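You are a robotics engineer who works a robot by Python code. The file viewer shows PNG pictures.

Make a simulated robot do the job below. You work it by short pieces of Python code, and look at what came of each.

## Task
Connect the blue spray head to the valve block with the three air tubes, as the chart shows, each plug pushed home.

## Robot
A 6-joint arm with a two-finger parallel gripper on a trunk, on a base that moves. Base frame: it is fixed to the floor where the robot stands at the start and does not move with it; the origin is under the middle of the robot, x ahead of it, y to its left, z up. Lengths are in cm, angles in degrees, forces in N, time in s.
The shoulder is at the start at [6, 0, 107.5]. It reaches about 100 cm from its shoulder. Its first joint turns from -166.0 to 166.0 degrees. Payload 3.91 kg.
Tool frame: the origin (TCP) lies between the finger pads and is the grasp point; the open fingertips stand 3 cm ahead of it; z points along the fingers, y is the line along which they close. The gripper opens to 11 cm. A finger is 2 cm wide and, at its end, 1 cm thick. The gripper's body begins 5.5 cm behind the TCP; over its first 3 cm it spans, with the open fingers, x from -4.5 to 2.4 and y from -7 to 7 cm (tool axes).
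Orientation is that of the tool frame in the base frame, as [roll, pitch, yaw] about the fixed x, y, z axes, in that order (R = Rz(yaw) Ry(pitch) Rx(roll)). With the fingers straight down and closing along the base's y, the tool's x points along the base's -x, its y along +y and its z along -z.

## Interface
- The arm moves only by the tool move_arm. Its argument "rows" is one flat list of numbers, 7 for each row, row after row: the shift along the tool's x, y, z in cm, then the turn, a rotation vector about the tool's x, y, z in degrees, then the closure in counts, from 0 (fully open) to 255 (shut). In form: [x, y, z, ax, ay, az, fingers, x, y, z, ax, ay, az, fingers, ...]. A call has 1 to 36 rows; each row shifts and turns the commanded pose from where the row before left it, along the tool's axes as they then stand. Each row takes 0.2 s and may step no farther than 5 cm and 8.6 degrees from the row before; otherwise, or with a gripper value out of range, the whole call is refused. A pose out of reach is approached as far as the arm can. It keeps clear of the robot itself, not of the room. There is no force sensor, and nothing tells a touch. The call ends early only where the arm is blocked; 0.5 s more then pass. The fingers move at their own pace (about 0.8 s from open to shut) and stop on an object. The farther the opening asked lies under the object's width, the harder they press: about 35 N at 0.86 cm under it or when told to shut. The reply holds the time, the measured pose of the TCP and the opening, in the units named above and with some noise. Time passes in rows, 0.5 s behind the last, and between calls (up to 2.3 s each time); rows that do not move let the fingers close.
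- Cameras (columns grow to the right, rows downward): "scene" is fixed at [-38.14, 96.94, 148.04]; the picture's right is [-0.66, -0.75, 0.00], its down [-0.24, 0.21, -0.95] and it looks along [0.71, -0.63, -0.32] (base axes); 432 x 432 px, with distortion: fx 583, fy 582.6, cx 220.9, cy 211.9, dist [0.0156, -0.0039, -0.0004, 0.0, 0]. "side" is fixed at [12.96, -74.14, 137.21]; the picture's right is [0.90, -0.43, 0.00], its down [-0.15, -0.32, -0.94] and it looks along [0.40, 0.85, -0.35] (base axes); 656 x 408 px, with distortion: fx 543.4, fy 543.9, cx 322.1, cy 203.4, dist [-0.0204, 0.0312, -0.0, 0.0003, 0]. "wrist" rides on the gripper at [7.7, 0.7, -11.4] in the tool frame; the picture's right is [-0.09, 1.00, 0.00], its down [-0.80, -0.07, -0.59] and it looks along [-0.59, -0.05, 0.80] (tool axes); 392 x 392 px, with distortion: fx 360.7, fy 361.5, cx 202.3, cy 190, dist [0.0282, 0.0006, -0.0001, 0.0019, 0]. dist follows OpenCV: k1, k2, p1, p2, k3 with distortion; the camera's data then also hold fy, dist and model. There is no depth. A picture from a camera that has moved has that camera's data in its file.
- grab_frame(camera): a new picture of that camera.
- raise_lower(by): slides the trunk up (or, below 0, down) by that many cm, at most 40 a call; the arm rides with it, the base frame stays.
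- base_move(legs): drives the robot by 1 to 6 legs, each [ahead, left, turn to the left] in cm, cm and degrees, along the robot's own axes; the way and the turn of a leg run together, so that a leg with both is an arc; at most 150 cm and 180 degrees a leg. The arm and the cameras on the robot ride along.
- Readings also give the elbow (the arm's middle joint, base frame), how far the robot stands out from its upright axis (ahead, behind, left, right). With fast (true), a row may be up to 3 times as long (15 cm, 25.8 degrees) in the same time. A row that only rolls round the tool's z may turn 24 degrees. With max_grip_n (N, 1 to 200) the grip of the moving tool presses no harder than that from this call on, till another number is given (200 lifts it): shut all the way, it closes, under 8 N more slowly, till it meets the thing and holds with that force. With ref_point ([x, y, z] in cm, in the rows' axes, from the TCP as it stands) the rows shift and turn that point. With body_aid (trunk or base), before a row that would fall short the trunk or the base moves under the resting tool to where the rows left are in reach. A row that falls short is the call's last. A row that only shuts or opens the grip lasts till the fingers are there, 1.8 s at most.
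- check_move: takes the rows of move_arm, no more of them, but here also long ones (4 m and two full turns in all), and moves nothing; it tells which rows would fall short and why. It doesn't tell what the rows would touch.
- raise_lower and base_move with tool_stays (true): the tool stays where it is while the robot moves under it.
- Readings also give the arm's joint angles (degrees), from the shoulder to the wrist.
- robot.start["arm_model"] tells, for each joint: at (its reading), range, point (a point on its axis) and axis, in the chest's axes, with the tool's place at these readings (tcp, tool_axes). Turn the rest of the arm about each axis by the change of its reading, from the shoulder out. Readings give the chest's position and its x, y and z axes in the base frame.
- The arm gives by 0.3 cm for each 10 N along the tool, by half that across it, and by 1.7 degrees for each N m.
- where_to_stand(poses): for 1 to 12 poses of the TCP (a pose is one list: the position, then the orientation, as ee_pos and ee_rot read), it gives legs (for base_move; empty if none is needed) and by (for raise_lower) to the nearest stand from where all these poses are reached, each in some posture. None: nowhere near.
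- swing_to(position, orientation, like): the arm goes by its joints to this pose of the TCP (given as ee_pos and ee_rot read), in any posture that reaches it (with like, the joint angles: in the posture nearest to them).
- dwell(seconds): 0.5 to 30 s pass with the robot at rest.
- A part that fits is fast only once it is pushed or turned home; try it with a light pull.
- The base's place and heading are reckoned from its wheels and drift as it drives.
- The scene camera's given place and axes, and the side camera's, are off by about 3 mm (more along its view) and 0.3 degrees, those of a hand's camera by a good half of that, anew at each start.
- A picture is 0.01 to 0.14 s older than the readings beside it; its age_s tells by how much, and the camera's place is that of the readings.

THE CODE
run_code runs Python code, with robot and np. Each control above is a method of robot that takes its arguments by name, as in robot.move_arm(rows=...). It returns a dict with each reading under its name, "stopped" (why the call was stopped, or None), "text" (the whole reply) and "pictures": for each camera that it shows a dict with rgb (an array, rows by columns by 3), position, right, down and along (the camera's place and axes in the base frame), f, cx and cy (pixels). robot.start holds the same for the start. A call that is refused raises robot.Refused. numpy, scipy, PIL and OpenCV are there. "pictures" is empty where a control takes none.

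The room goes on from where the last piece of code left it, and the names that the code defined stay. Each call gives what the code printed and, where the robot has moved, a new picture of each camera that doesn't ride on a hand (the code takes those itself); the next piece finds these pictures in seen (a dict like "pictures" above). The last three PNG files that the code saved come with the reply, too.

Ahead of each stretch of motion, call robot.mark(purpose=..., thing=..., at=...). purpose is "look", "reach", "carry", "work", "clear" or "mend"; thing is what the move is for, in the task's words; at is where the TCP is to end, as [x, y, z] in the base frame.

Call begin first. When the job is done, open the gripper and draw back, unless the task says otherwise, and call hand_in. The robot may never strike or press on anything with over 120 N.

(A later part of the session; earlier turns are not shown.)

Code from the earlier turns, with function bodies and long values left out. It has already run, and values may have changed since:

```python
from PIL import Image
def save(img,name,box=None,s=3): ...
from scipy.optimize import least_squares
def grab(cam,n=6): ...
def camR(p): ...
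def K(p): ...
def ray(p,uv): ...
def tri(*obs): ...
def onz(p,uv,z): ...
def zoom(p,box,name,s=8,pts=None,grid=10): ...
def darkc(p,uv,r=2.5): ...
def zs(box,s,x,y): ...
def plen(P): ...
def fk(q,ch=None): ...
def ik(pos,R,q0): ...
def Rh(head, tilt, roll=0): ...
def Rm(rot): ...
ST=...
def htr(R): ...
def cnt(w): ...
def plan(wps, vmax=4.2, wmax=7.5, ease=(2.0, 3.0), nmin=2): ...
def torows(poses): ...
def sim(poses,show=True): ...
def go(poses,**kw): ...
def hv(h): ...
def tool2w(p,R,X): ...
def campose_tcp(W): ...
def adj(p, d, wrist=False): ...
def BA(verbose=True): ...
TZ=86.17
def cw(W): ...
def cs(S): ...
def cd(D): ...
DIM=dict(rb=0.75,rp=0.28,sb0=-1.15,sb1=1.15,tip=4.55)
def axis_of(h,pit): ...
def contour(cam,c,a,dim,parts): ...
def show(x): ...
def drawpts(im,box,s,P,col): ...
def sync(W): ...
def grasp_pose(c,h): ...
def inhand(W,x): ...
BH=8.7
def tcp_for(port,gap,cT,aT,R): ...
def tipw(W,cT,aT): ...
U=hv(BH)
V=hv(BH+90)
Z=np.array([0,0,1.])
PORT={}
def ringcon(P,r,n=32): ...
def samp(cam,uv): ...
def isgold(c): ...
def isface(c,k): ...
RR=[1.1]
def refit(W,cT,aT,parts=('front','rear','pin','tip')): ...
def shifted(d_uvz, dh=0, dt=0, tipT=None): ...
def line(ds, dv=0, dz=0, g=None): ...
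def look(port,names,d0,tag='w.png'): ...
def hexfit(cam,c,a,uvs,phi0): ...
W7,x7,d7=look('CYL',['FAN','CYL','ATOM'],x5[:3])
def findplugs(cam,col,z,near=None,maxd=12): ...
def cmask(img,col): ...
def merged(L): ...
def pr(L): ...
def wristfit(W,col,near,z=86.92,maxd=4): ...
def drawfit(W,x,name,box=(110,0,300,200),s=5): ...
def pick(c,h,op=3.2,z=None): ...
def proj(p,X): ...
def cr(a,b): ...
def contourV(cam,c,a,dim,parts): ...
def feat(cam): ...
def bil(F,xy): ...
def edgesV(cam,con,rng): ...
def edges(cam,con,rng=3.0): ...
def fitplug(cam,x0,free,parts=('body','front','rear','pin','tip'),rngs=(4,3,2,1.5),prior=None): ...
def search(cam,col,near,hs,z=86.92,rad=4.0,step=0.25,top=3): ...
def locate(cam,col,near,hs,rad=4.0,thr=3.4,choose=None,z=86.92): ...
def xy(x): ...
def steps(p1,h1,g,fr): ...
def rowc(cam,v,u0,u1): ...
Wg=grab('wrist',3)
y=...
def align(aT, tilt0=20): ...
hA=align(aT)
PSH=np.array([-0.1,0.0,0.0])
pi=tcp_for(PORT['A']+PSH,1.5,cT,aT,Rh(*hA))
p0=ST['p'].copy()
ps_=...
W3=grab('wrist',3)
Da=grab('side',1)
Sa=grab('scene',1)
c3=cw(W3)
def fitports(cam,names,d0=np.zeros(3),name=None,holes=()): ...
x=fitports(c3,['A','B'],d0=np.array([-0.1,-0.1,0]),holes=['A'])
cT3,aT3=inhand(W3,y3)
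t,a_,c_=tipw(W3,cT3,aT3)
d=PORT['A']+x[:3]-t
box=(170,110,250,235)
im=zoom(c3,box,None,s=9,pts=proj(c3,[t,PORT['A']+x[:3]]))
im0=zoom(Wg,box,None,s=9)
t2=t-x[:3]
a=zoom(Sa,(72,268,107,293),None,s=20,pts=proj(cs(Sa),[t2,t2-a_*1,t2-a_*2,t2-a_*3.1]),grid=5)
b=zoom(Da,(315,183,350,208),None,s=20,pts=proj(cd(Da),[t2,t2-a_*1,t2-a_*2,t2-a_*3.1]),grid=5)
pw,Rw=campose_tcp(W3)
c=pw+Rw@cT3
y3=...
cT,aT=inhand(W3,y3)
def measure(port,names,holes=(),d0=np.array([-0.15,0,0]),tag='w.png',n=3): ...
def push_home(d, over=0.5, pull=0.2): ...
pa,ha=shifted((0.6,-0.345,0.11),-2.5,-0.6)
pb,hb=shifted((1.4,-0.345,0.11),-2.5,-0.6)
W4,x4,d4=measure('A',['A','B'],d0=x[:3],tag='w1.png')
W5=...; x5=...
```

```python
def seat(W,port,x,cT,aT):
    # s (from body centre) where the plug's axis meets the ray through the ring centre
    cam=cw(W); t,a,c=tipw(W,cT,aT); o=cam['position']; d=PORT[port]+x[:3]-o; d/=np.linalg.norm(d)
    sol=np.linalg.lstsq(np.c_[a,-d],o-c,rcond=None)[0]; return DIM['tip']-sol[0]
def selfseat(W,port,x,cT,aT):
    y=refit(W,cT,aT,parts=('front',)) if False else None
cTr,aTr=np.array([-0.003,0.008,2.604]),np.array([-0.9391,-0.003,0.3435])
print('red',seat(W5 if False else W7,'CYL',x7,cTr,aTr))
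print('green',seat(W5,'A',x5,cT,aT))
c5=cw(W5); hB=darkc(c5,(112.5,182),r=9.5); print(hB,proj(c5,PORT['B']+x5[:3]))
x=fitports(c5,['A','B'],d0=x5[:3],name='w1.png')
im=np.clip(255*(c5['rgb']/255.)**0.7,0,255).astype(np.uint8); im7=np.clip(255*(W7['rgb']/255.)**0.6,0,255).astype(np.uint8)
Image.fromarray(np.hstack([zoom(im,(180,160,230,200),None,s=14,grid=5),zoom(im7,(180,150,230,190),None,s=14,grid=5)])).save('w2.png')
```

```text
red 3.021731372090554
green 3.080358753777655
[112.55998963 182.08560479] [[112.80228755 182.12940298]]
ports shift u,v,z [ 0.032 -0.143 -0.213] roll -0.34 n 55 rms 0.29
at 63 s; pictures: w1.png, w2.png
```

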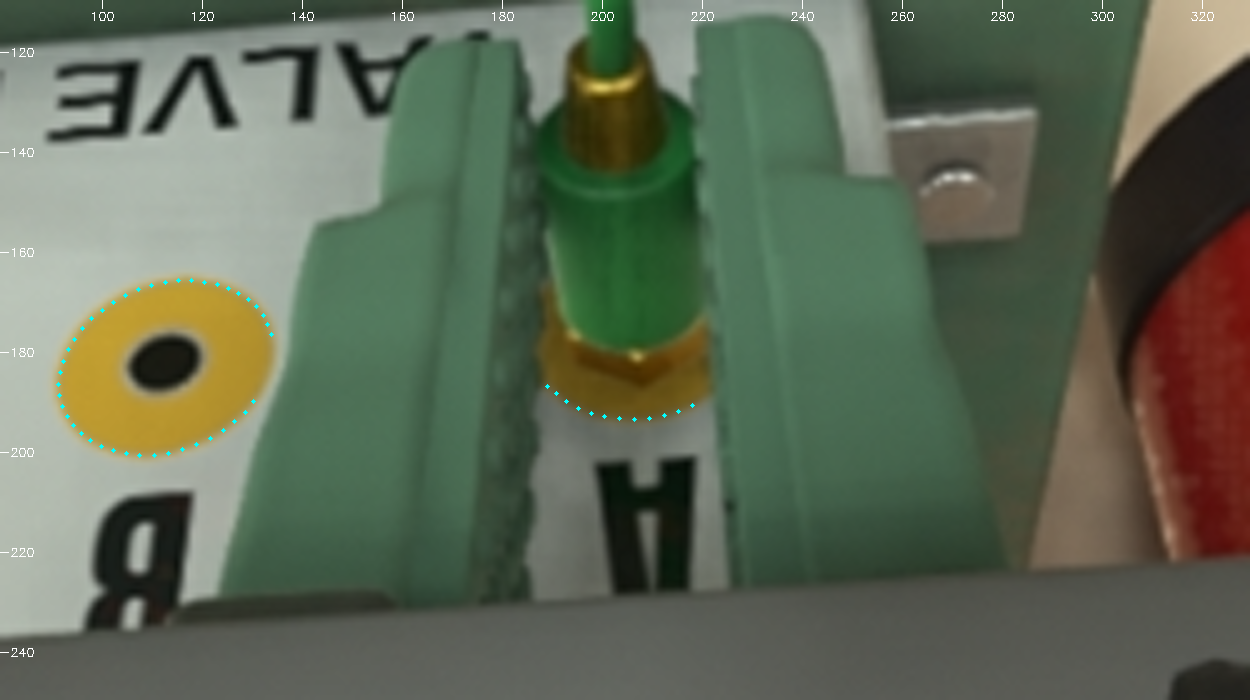

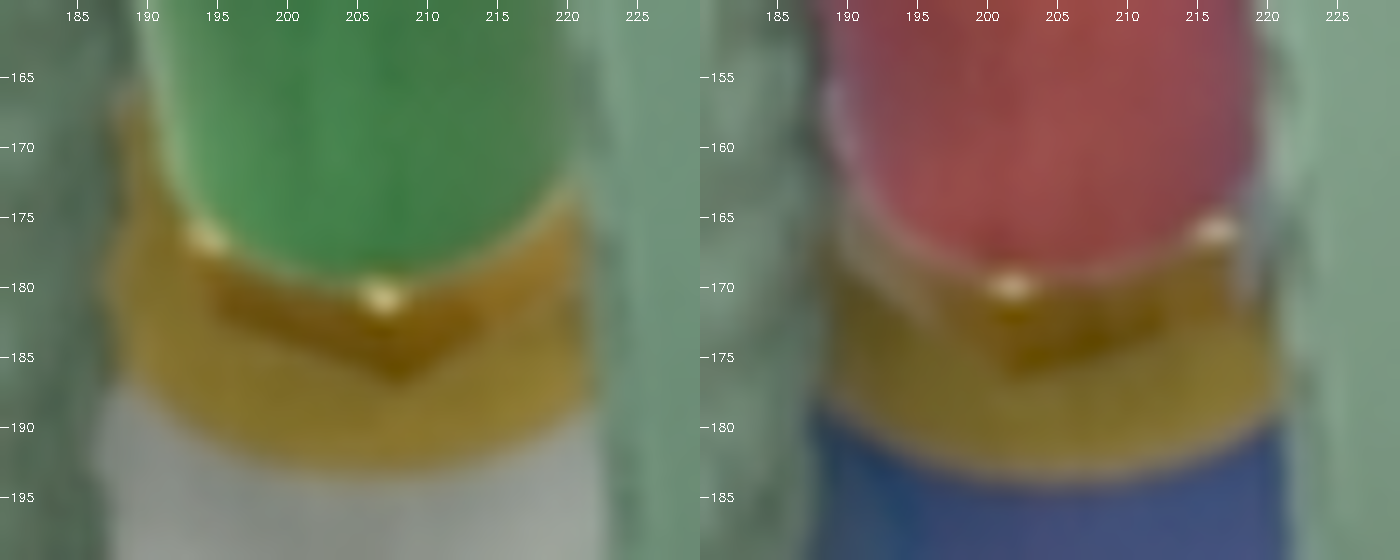

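```python
RRS={'V':1.085,'S':1.117}
Da=grab('side',1); x0=locate(cd(Da),'green',(54.5,-7),range(-130,-59,10),rad=4,thr=2.5)
p0=ST['p'].copy(); Rr=ST['R']; o=cnt(3.4)
g=grasp_pose(xy(x0),x0['h']); pre=g+[0,0,5]-1.0*hv(x0['h'])
robot.mark(purpose='clear',thing='green plug in A',at=(p0-1.6*U+3.2*Z).round(1).tolist())
g_=ST['g']; ST['g']=o
ps_=plan([(p0-1.6*U+3.4*Z,(7,19.5,0),o),((63.5,29,99.5),(-15,20,0),o),((57,4,98),(x0['h']+18,20,0),o),(pre,(x0['h'],20,0),o)],vmax=4.6,wmax=8.2)
ST['g']=g_; q=sim(ps_,False); print(len(ps_),q[::3].round(0))
r=go([(p0,Rr,o)]+ps_[:2])
robot.mark(purpose='reach',thing='green tube, second plug',at=g.round(1).tolist()) if False else None
```

```text
[([54.0, -5.25, 86.92], -100.0, 3.77), ([54.75, -3.75, 86.92], -110.0, 3.7), ([53.25, -3.75, 86.92], -130.0, 2.45)]
{'rb': 0.755, 'rp': 0.3, 'sb0': -1.07, 'sb1': 1.07, 'tip': 4.75, 'x': 54.115, 'y': -5.288, 'z': 86.92, 'h': -106.171, 'p': 0.0, 'rms': 0.592, 'med': 0.476}
18 [[-40.  63.   0.  51. -13.  51.  39.]
 [-38.  51.   0.  68. -19.  49.  59.]
 [-34.  46.   0.  79. -24.  50.  81.]
 [-29.  44.   0.  84. -25.  53. 100.]
 [-22.  43.   0.  86. -24.  57. 115.]
 [-13.  44.   0.  90. -22.  56. 128.]]
stopped None t 67.2 cmd [67.03 39.58 97.3 ] [ 6.19 19.56  0.  ] meas [66.86, 39.6, 97.32] [ 6.37 19.4   0.19] open 3.43 q [-41.1, 58.9, 0.0, 54.1, -13.9, 51.5, 42.0] chest [0.14, 0.19, 107.51]
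at 67 s; pictures: scene, side
```

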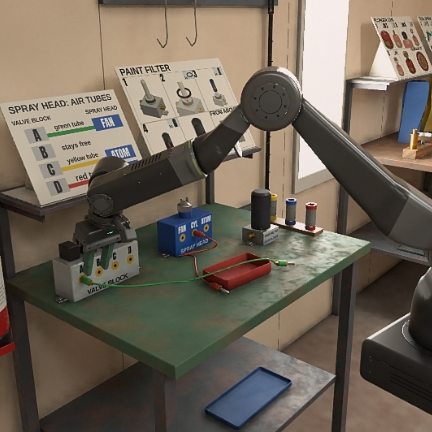

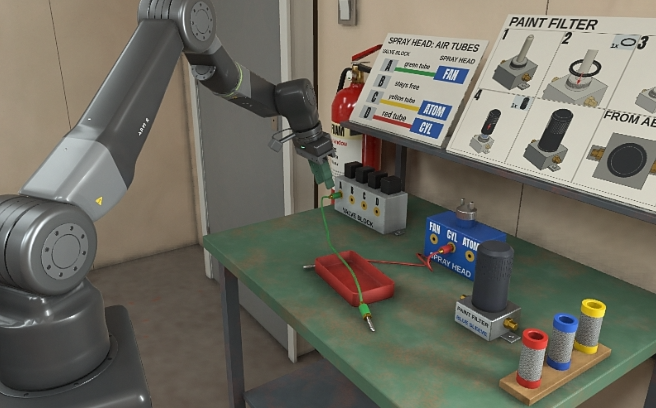

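```python
SS=cs(seen['scene']); DD=cd(seen['side'])
def fit2(cams,x0,free=('x','y','z','h','p'),parts=('body','front','pin','tip'),rngs=(2.5,2,1.5,1.5),prior=None):
    x=dict(DIM); x.update(x0)
    def mk(cam,x): return contourV(cam,np.array([x['x'],x['y'],x['z']]),axis_of(x['h'],x['p']),x,parts)
    for rng in rngs:
        EN=[edgesV(c,mk(c,x),rng*(1.6 if c['f']<400 else 0.8)) for c in cams]
        def f(v):
            y=dict(x); y.update(zip(free,v)); r=np.concatenate([((proj(c,mk(c,y)[0])-e[0])*e[1]).sum(1) for c,e in zip(cams,EN)])
            if prior: r=np.r_[r,[(y[k]-m)/s*0.4 for k,(m,s) in prior.items()]]
            return r
        s=least_squares(f,[x[k] for k in free],loss='soft_l1',f_scale=0.4,max_nfev=15); x.update(zip(free,s.x))
    x['rms']=float(np.sqrt(np.mean(s.fun**2))); x['med']=float(np.median(np.abs(s.fun))); x['P']=[proj(c,mk(c,x)[0]) for c in cams]; x['E']=[e[0] for e in EN]
    return x
x2=fit2([SS,DD],dict(x=54.1,y=-5.3,z=86.95,h=-104,p=0)); show(x2)
bs=(258,245,308,280); bd=(340,290,390,340)
a=drawpts(zoom(SS,bs,None,s=14),bs,14,x2['P'][0],(0,0,255)); b=drawpts(zoom(DD,bd,None,s=14),bd,14,x2['P'][1],(0,0,255))
Image.fromarray(np.hstack([np.vstack([a,np.zeros((b.shape[0]-a.shape[0],a.shape[1],3),np.uint8)]),b])).save('b.png')
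```

```text
{'rb': 0.755, 'rp': 0.3, 'sb0': -1.07, 'sb1': 1.07, 'tip': 4.75, 'x': 54.176, 'y': -4.917, 'z': 87.082, 'h': -103.248, 'p': -8.084, 'rms': 0.688, 'med': 0.553}
at 67 s; pictures: b.png
```

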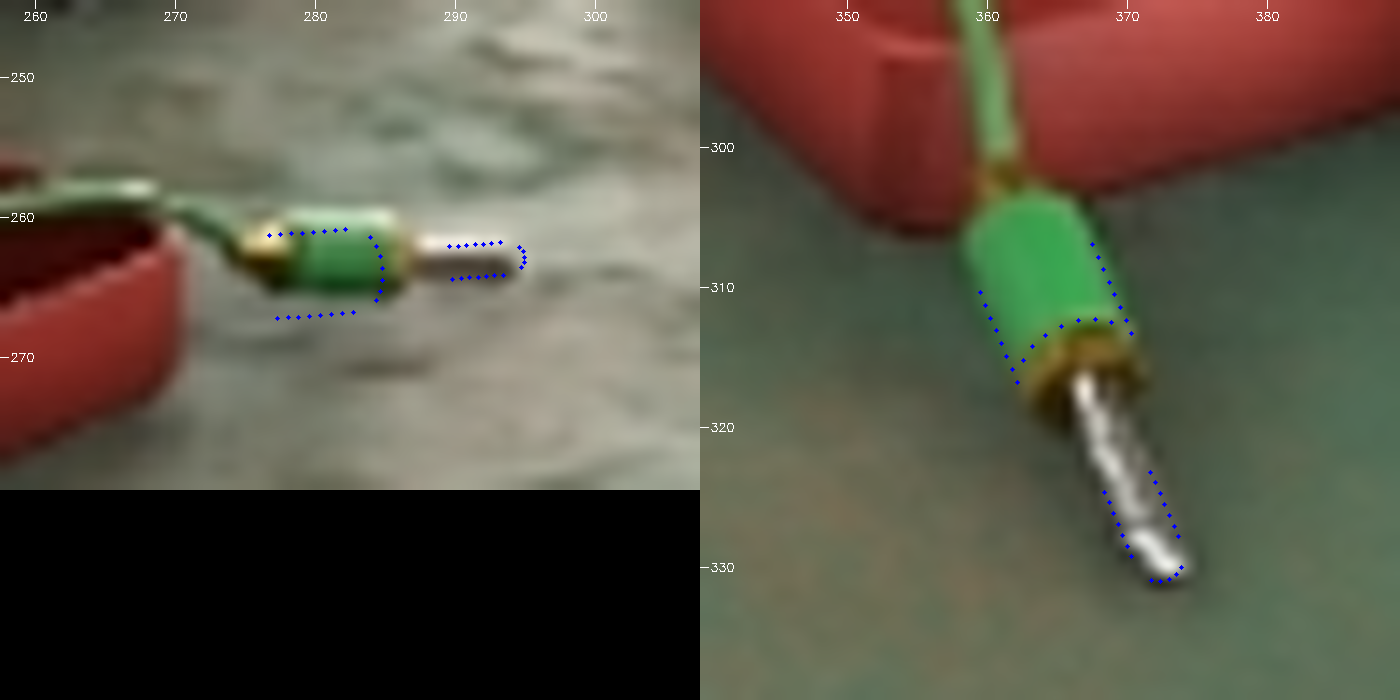

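```python
bc,e=tri((SS,(282,262.3)),(DD,(364,310.8))); tp,e2=tri((SS,(294.2,262.7)),(DD,(373.3,330.2))); d=tp-bc
h_=np.degrees(np.arctan2(d[1],d[0])); p_=np.degrees(np.arcsin(d[2]/np.linalg.norm(d))); print(bc.round(2),e,tp.round(2),e2,h_,p_,np.linalg.norm(d))
x2=fit2([SS,DD],dict(x=bc[0],y=bc[1],z=bc[2],h=h_,p=p_),rngs=(1.5,1.5)); show(x2)
a=drawpts(zoom(SS,bs,None,s=14),bs,14,x2['P'][0],(0,0,255)); b=drawpts(zoom(DD,bd,None,s=14),bd,14,x2['P'][1],(0,0,255))
Image.fromarray(np.hstack([np.vstack([a,np.zeros((b.shape[0]-a.shape[0],a.shape[1],3),np.uint8)]),b])).save('b.png')
CT0=np.array([0.0,0.0,2.6]); AT0=np.array([-np.cos(np.radians(20)),0,np.sin(np.radians(20))])
def grasp3(x,tilt=None):
    tilt=20+x['p'] if tilt is None else tilt; R=Rh(x['h'],tilt); p=np.array([x['x'],x['y'],x['z']])-R@CT0
    low=min((p+R@np.array([sx,0,3]))[2] for sx in(1,-1)); print('finger clearance',round(low-TZ,2),'tilt',round(tilt,1))
    return p,(x['h'],tilt,0)
g,hg=grasp3(x2); print(g,hg)
pre=g+[0,0,4.5]-0.5*hv(x2['h']); o=ST['g']
ps_=plan([((63.5,29,99.5),(-15,17,0),o),((57,6,99),(x2['h']+18,hg[1]+2,0),o),(pre,hg,o)],vmax=4.6,wmax=8.2,ease=(1.5,3))
q=sim(ps_,False); print(len(ps_),q[::3].round(0),q[-1].round(0)); print(robot.check_move(rows=torows(ps_))['text'] if False else '')
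```

```text
[53.76 -5.32 87.6 ] [array([-0.02, -0.03]), array([-0.03,  0.05])] [53.23 -9.46 86.41] [array([0.04, 0.06]), array([ 0.06, -0.1 ])] -97.29447688964875 -15.926081774653307 4.339021397924374
{'rb': 0.755, 'rp': 0.3, 'sb0': -1.07, 'sb1': 1.07, 'tip': 4.75, 'x': 54.105, 'y': -5.01, 'z': 87.176, 'h': -102.803, 'p': -9.416, 'rms': 0.67, 'med': 0.422}
finger clearance 0.43 tilt 10.6
[54.21105133 -4.54460251 89.73202266] (np.float64(-102.80313335888741), np.float64(10.584236481780907), 0)
16 [[-41.  58.   0.  56. -15.  51.  45.]
 [-35.  48.   0.  72. -17.  52.  66.]
 [-31.  45.   0.  79. -18.  54.  86.]
 [-25.  43.   0.  83. -16.  57. 103.]
 [-14.  41.   0.  89. -14.  54. 116.]
 [ -7.  43.   0.  92. -13.  49. 119.]] [ -7.  43.   0.  92. -13.  49. 119.]
at 67 s; pictures: b.png
```

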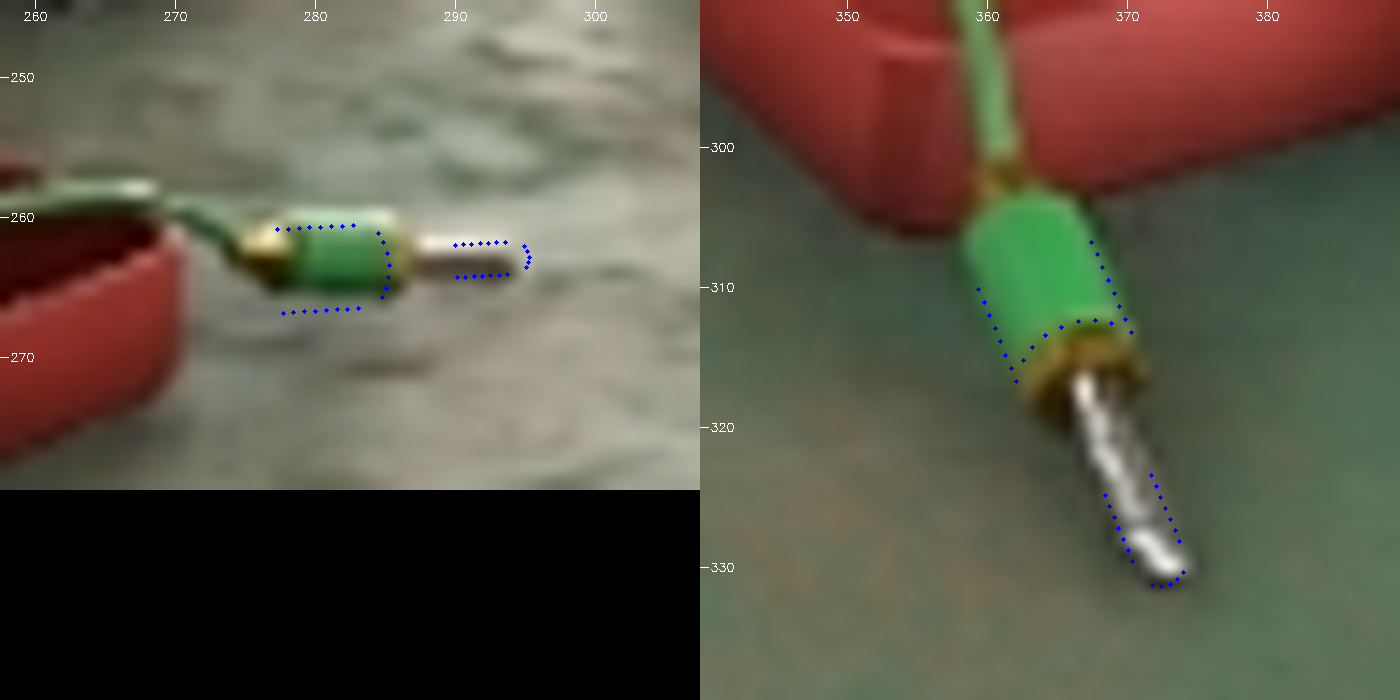

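```python
x2=dict(DIM,x=53.8,y=-5.25,z=87.58,h=-98.5,p=-14.5)
g,hg=grasp3(x2); pre=g+[0,0,3.8]-0.3*hv(x2['h']); o=ST['g']
robot.mark(purpose='reach',thing='green tube, second plug',at=g.round(1).tolist())
ps_=plan([((63.5,29,99.5),(-15,16,0),o),((56.5,5,98.5),(x2['h']+16,hg[1]+2,0),o),(pre,hg,o)],vmax=4.6,wmax=8.2,ease=(1.5,3))
r=go(ps_)
Wa=grab('wrist',2); Da=grab('side',1); ca=cw(Wa); print(campose_tcp(Wa)[0].round(2))
x3=fitplug(ca,x2,['x','y','h'],rngs=(8,5,3,2)); show(x3)
x4=fitplug(ca,x3,['x','y','z','h','p'],rngs=(2,2,1.5)); show(x4)
drawfit(Wa,x4,'w1.png',(120,0,290,200),6)
zoom(Da,(320,260,420,350),'d1.png',s=10,pts=proj(cd(Da),[[x4['x'],x4['y'],x4['z']],np.array([x4['x'],x4['y'],x4['z']])+axis_of(x4['h'],x4['p'])*4.6]))
```

```text
finger clearance 0.92 tilt 5.5
stopped None t 70.9 cmd [53.88 -4.71 93.97] [-98.5   5.5   0. ] meas [53.72, -4.66, 94.03] [-98.51   5.6   -0.1 ] open 3.43 q [-4.5, 41.8, 0.0, 93.1, -7.5, 46.5, 108.3] chest [0.18, 0.02, 107.54]
[53.77 -4.67 93.98]
{'rb': 0.755, 'rp': 0.3, 'sb0': -1.07, 'sb1': 1.07, 'tip': 4.75, 'x': 53.869, 'y': -4.821, 'z': 87.58, 'h': -100.642, 'p': -14.5, 'rms': 0.85, 'med': 0.251}
{'rb': 0.755, 'rp': 0.3, 'sb0': -1.07, 'sb1': 1.07, 'tip': 4.75, 'x': 53.849, 'y': -4.896, 'z': 87.495, 'h': -100.508, 'p': -17.608, 'rms': 0.436, 'med': 0.241}
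at 71 s; pictures: scene, side, w1.png, d1.png
```

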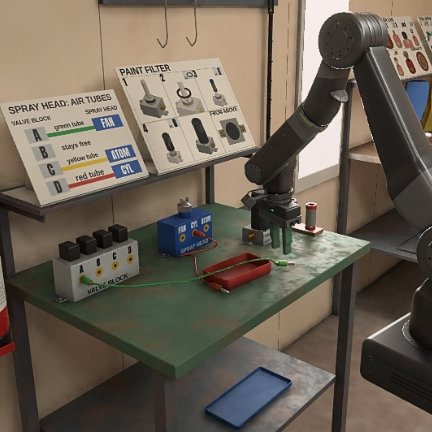

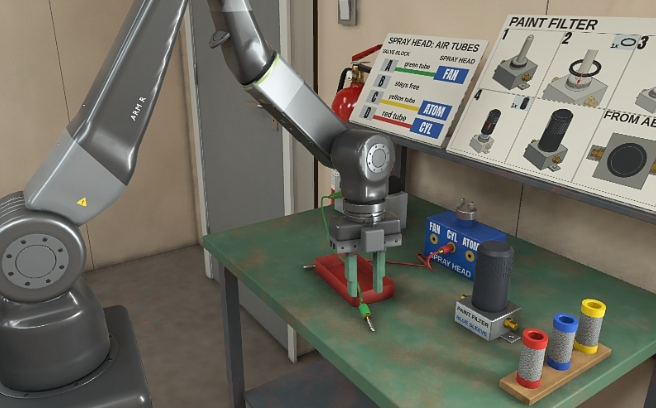

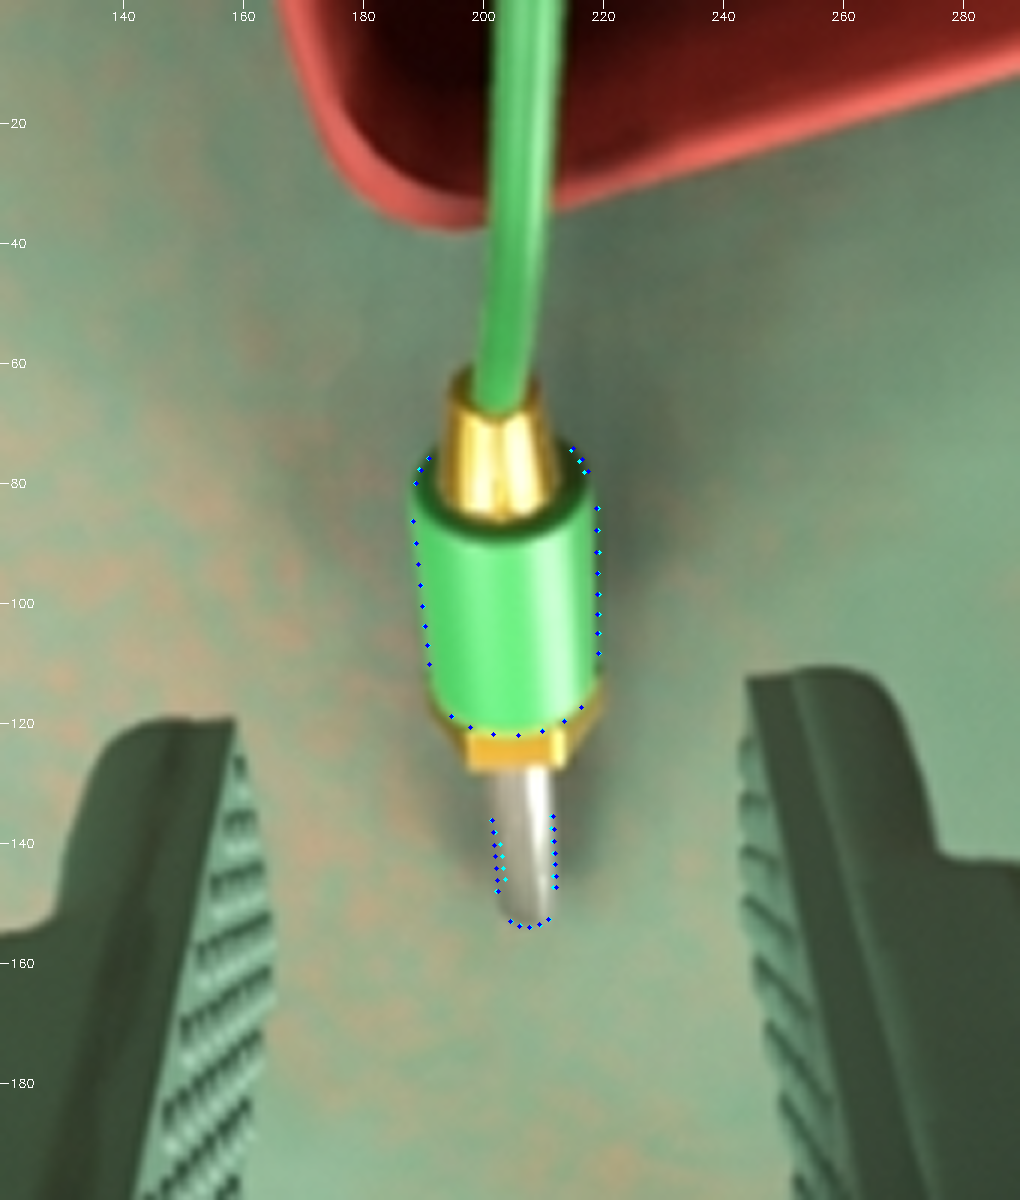

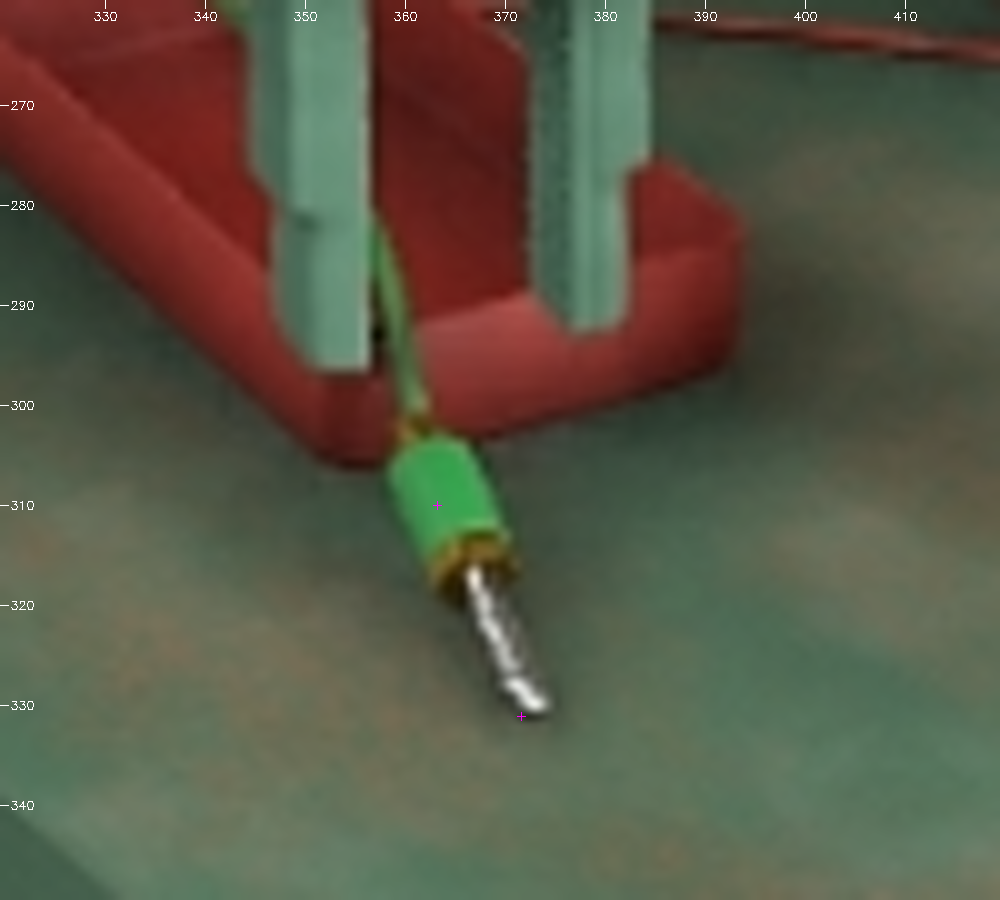

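```python
xg=dict(DIM,x=53.87,y=-4.88,z=87.55,h=-100.5,p=-15.5)
CT0=np.array([-0.05,0,2.3]); g,hg=grasp3(xg); off=(campose_tcp(Wa)[0]-ST['p'])*[1,1,0]; g=g-off; print(g,off)
robot.mark(purpose='reach',thing='green tube, second plug',at=g.round(1).tolist())
ps_=steps(g,hg,ST['g'],[0.2,0.55,0.87,1.0]); ps_.append((g,Rh(*hg),255)); r=go(ps_)
Wg=grab('wrist',3); Da=grab('side',1); Sa=grab('scene',1); cg=cw(Wg); pw,Rw=campose_tcp(Wg); print(pw.round(2),htr(Rw).round(2))
c=pw+Rw@CT0
y=fitplug(cg,dict(xg,x=c[0],y=c[1],z=c[2],pl=1.3),['x','y','h','p'],parts=('front','rear','pin','tip'),rngs=(6,4,2,1.5)); show(y)
drawfit(Wg,y,'w2.png',(130,80,280,230),7); print(inhand(Wg,y))
```

```text
finger clearance 0.6 tilt 4.5
[54.02009523 -4.68966429 89.83898691] [-0.10812606  0.03610965  0.        ]
stopped None t 73.5 cmd [54.02 -4.69 89.84] [-100.5    4.5    0. ] meas [53.75, -4.75, 89.77] [-100.62    4.7    -0.3 ] open 1.36 q [-4.1, 46.6, 0.0, 93.5, -6.8, 41.5, 109.9] chest [0.18, 0.01, 107.54]
[53.84 -4.68 89.85] [-100.66    4.7    -0.29]
{'rb': 0.755, 'rp': 0.3, 'sb0': -1.07, 'sb1': 1.07, 'tip': 4.75, 'x': 53.8, 'y': -4.839, 'z': 87.566, 'h': -100.133, 'p': -16.767, 'pl': 1.3, 'rms': 0.445, 'med': 0.22}
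(array([0.02655713, 0.00461487, 2.29367625]), array([-0.93056143,  0.01020072,  0.36599368]))
at 74 s; pictures: scene, side, w2.png
```

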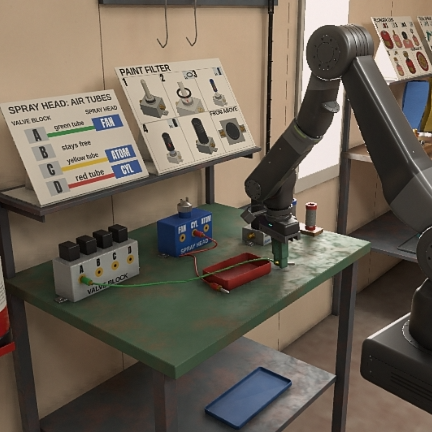

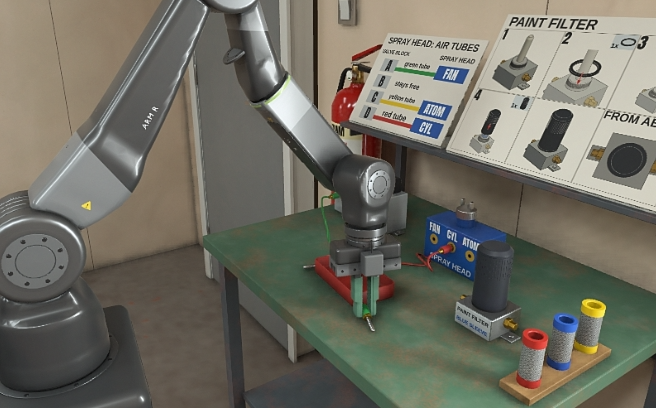

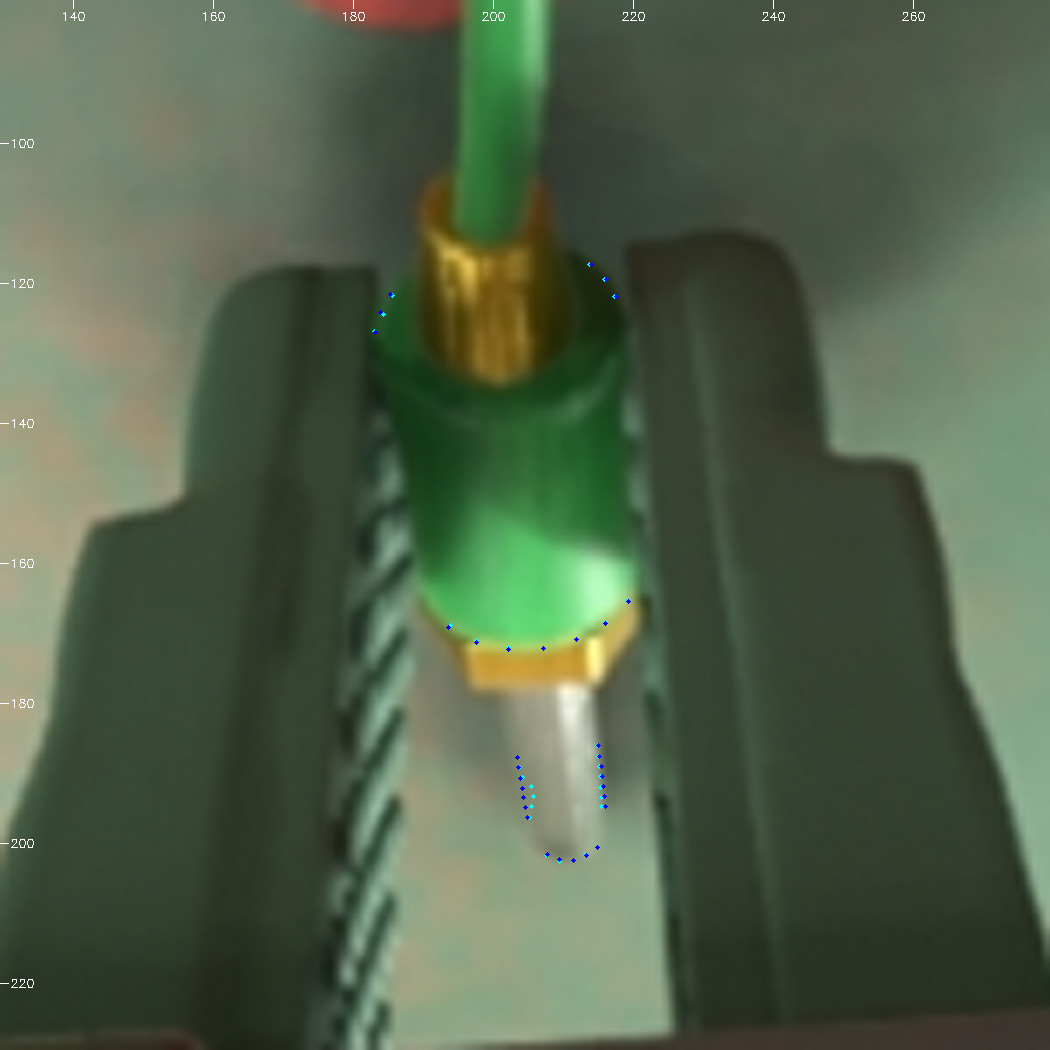

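```python
cT,aT=inhand(Wg,y); hA=align(aT); hA=(BH-0.3,hA[1],0); print(hA)
pi=tcp_for(PORT['FAN'],1.5,cT,aT,Rh(*hA))+[-0.05,0,0]
robot.mark(purpose='carry',thing='green tube, second plug to FAN',at=pi.round(1).tolist())
p0=ST['p'].copy()
ps_=plan([(p0+[0.3,1.2,3.6],(-97,7,0),255),((59,3,98),(-55,16,0),255),((67,7,95.2),(0,hA[1],0),255),(pi,hA,255)],vmax=3.4,wmax=8,ease=(2,3.5))
q=sim(ps_,False); print(len(ps_),np.abs(np.diff(q,axis=0)).max(0).round(0))
r=go(ps_)
RR[0]=RRS['S']
W3,x,d3=measure('FAN',['FAN','CYL'],holes=['FAN'],d0=np.array([-0.25,0,0]),tag='w1.png')
y3=refit(W3,cT,aT); print(inhand(W3,y3),cT,aT)
Da=grab('side',2); Sa=grab('scene',2)
t,a_,c_=tipw(W3,cT,aT); t2=t-x[:3]
a=zoom(Sa,(172,226,207,251),None,s=20,pts=proj(cs(Sa),[t2,t2-a_*1,t2-a_*2,t2-a_*3.1]),grid=5); b=zoom(Da,(408,228,443,253),None,s=20,pts=proj(cd(Da),[t2,t2-a_*1,t2-a_*2,t2-a_*3.1]),grid=5)
Image.fromarray(np.hstack([a,b])).save('b.png')
zoom(Sa,(60,200,300,340),'s1.png',s=5)
```

```text
(8.399999999999999, np.float64(21.469920699527187), 0)
18 [ 3.  3.  0.  4.  6.  3. 14.]
stopped None t 78.8 cmd [70.66  7.01 93.11] [ 8.4  21.47  0.  ] meas [70.37, 6.99, 93.1] [ 8.2 21.4  0. ] open 1.36 q [-12.4, 52.2, 0.0, 75.0, -2.9, 31.4, 6.4] chest [0.22, 0.05, 107.54]
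ports shift u,v,z [-0.29   0.037 -0.015] roll -0.05 n 23 rms 0.07
port - tip [1.413 0.076 0.087] plug head,pitch [ 8.76 -0.23]
{'rb': 0.755, 'rp': 0.3, 'sb0': -1.07, 'sb1': 1.07, 'tip': 4.75, 'x': 71.252, 'y': 7.049, 'z': 90.887, 'h': 8.243, 'p': -0.031, 'pl': 1.3, 'rms': 0.414, 'med': 0.398}
(array([ 0.09338975, -0.01917335,  2.2677047 ]), array([-0.93185852,  0.00110158,  0.36282019])) [0.02655713 0.00461487 2.29367625] [-0.93056143  0.01020072  0.36599368]
at 80 s; pictures: scene, side, w1.png, b.png, s1.png
```

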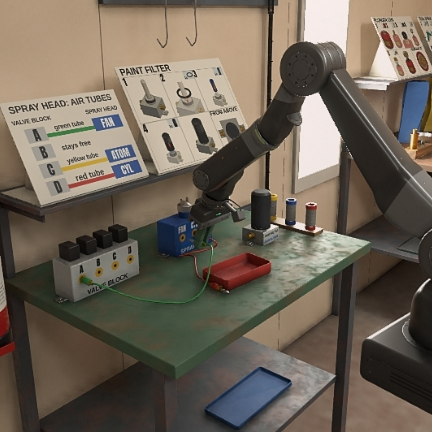

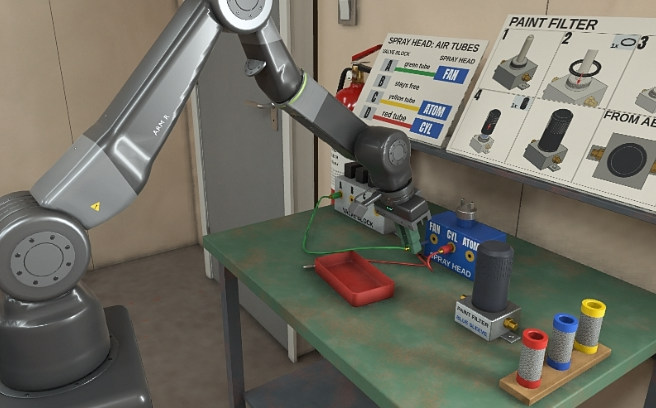

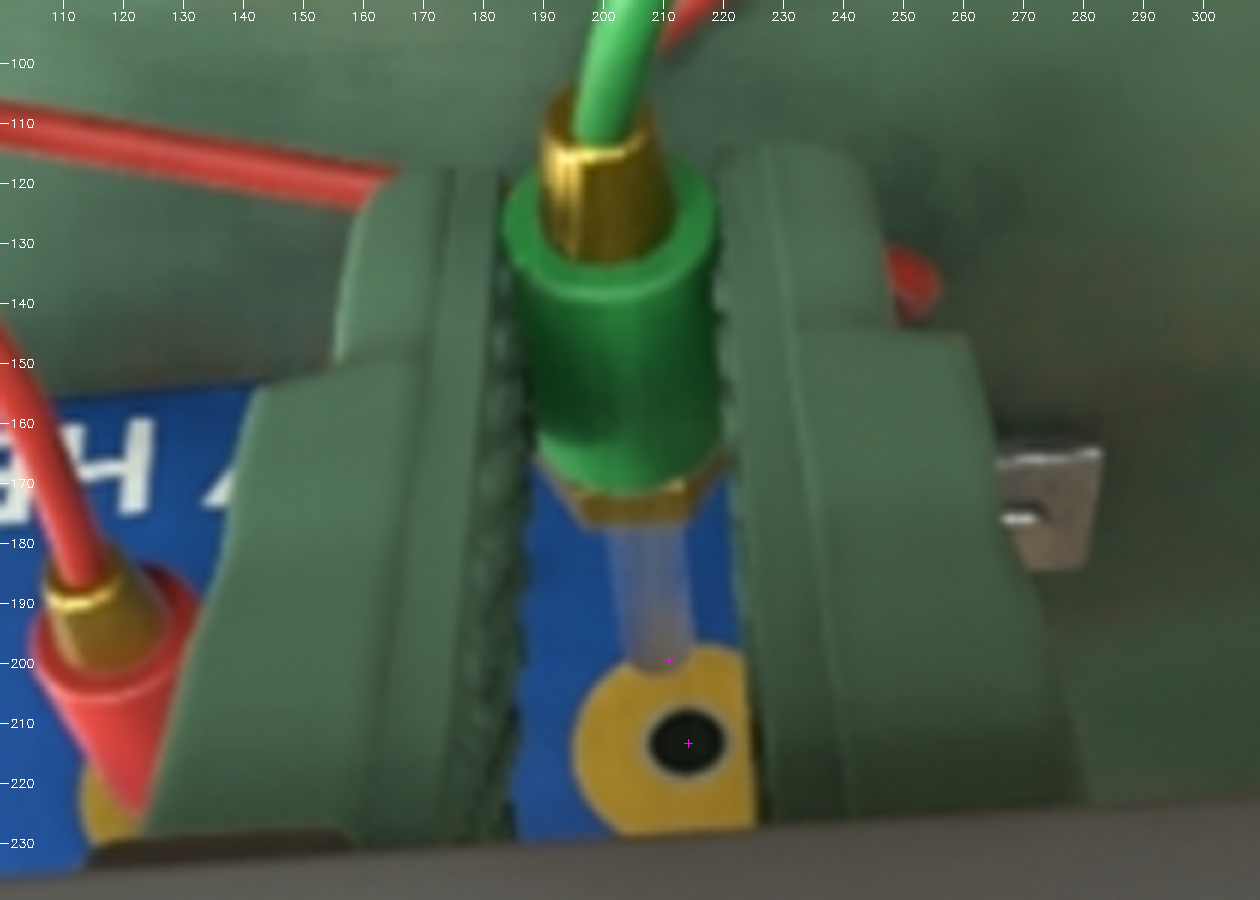

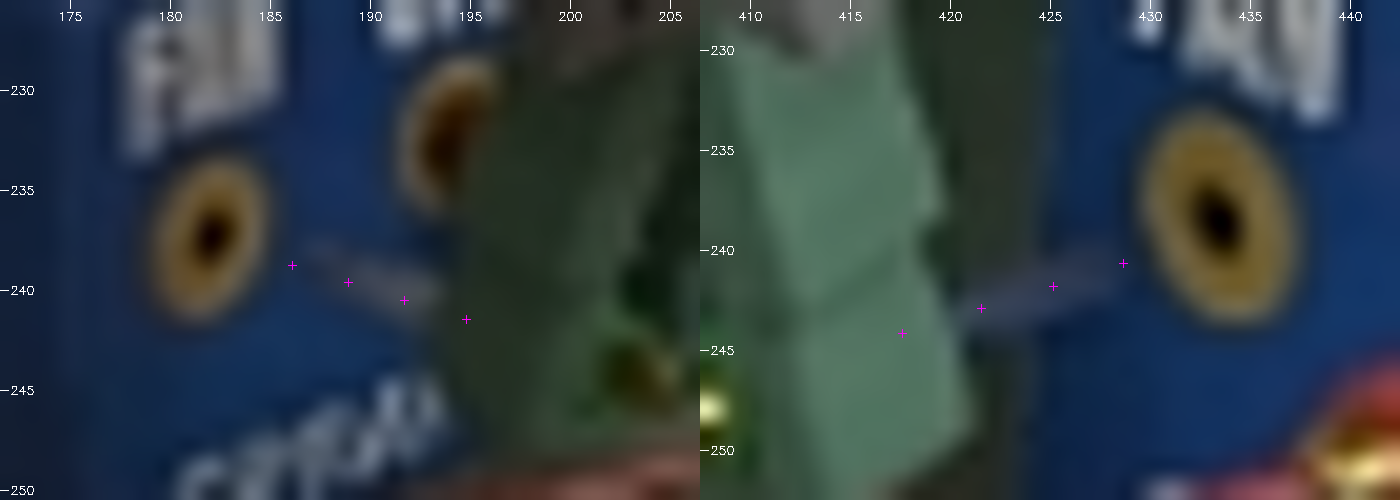

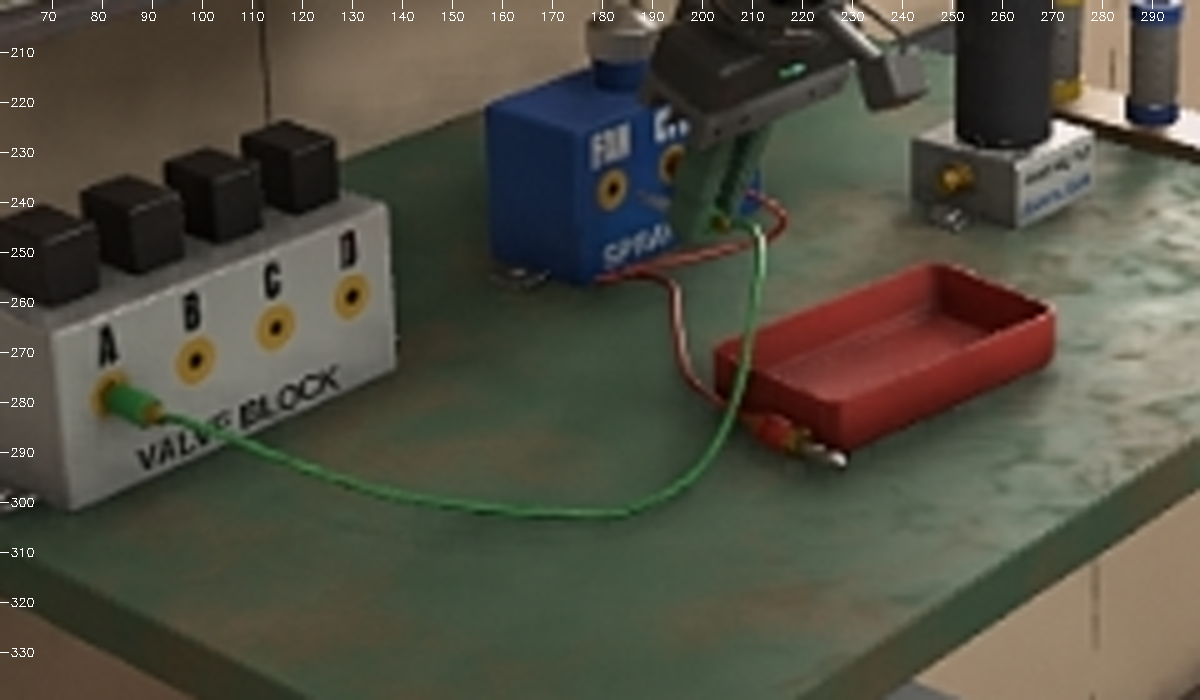

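```python
cT,aT=inhand(W3,y3)
def enter(d,dh,dt,depth=0.45):
    # correct sideways first, then go just into the mouth
    a=shifted((max(0.2,d[0]-0.9),d[1],d[2]),dh,dt); b=shifted((d[0]-0.2,d[1],d[2]),dh,dt); c=shifted((d[0]+depth,d[1],d[2]),dh,dt)
    return go([(p,Rh(*h),255) for p,h in (a,b,c)])
robot.mark(purpose='carry',thing='green tube, second plug to FAN',at=(ST['p']+1.95*U).round(1).tolist())
r=enter((1.48,0.14,0.03),0.4,0.1)
W4,x4,d4=measure('FAN',['FAN','CYL'],d0=x[:3],tag='w1.png'); s4=seat(W4,'FAN',x4,cT,aT); print('depth',s4)
if 0.25<s4<0.8 and abs(d4[1])<0.15:
    robot.mark(purpose='work',thing='push green plug home in FAN, light pull',at=(ST['p']+2.5*U).round(1).tolist())
    r=push_home([-0.45,0,0])
    W5,x5,d5=measure('FAN',['FAN','CYL'],d0=x4[:3],tag='w2.png'); print('depth',seat(W5,'FAN',x5,cT,aT))
```

```text
stopped None t 80.8 cmd [72.55  7.4  93.13] [ 8.8  21.57  0.  ] meas [72.35, 7.36, 93.25] [ 8.7 21.3 -0. ] open 1.36 q [-12.4, 54.1, 0.0, 70.7, -2.4, 33.9, 5.5] chest [0.23, 0.05, 107.54]
ports shift u,v,z [-0.313  0.046  0.144] roll 0.09 n 39 rms 0.1
port - tip [-0.52  -0.019  0.048] plug head,pitch [ 8.75 -0.03]
depth 0.44385025402041034
stopped None t 82.7 cmd [74.85  7.75 93.13] [ 8.8  21.57  0.  ] meas [74.75, 7.82, 93.08] [ 8.76 21.4  -0.09] open 1.36 q [-12.3, 56.4, 0.0, 65.5, -2.4, 36.6, 5.2] chest [0.24, 0.01, 107.5]
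ports shift u,v,z [-0.362 -0.021  0.065] roll 0.06 n 43 rms 0.1
port - tip [-3.046  0.024  0.03 ] plug head,pitch [8.75 0.26]
depth 2.9834557376009725
at 83 s; pictures: scene, side, w1.png, w2.png
```

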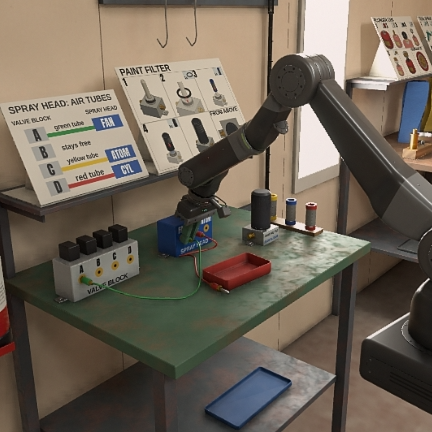

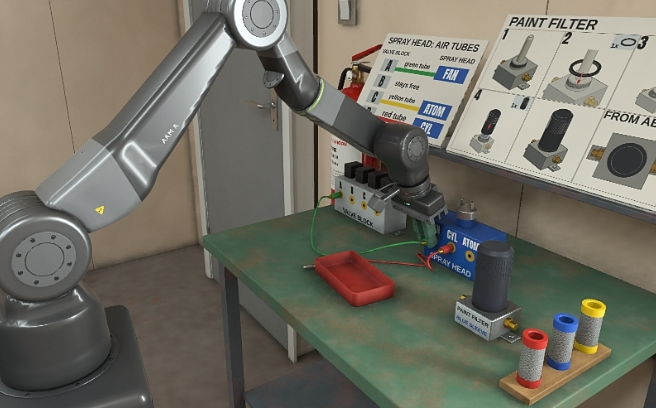

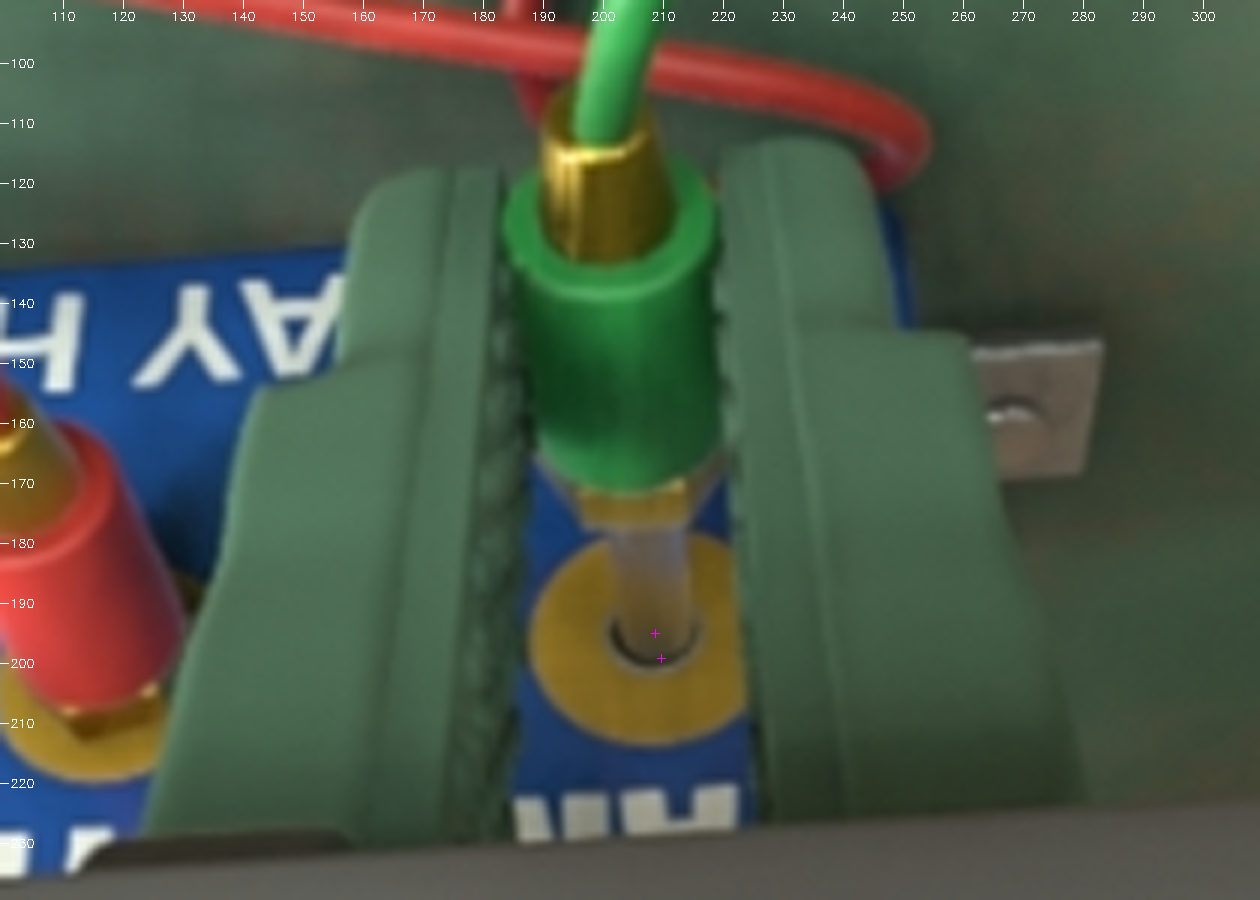

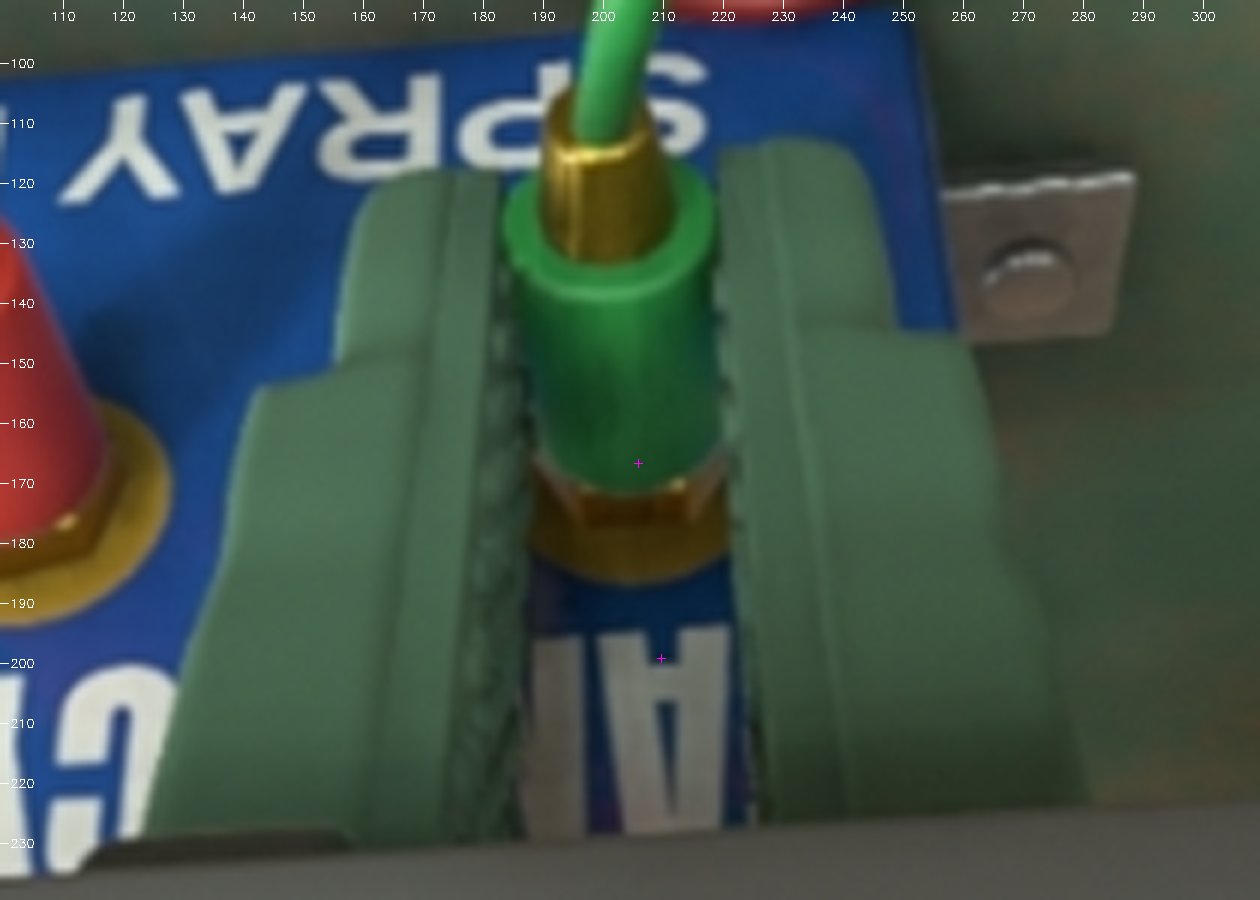

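```python
Sa=grab('scene',4); Da=grab('side',4); SS=cs(Sa); DD=cd(Da)
bs=(165,225,255,310); zoom(SS,bs,'s1.png',s=12)
bd=(285,215,445,290); zoom(DD,bd,'d1.png',s=8)
for h,t in ((180,0),(175,5),(170,0),(150,20)):
    q,e=ik(np.array([52,15.1,89.5]),Rh(h,t),[-20,45,0,90,0,50,-160]); print(h,t,q.round(1),round(e,3))
```

```text
180 0 [ -26.    47.3    0.    91.7    0.    41.  -154. ] 0.0
175 5 [ -24.9   48.6    0.    88.1    3.4   47.7 -152.4] 0.0
170 0 [ -26.    47.3    0.    91.7    0.    41.  -144. ] 0.0
150 20 [ -19.4   52.1    0.    79.8   17.    62.5 -140.4] 0.0
at 85 s; pictures: s1.png, d1.png
```

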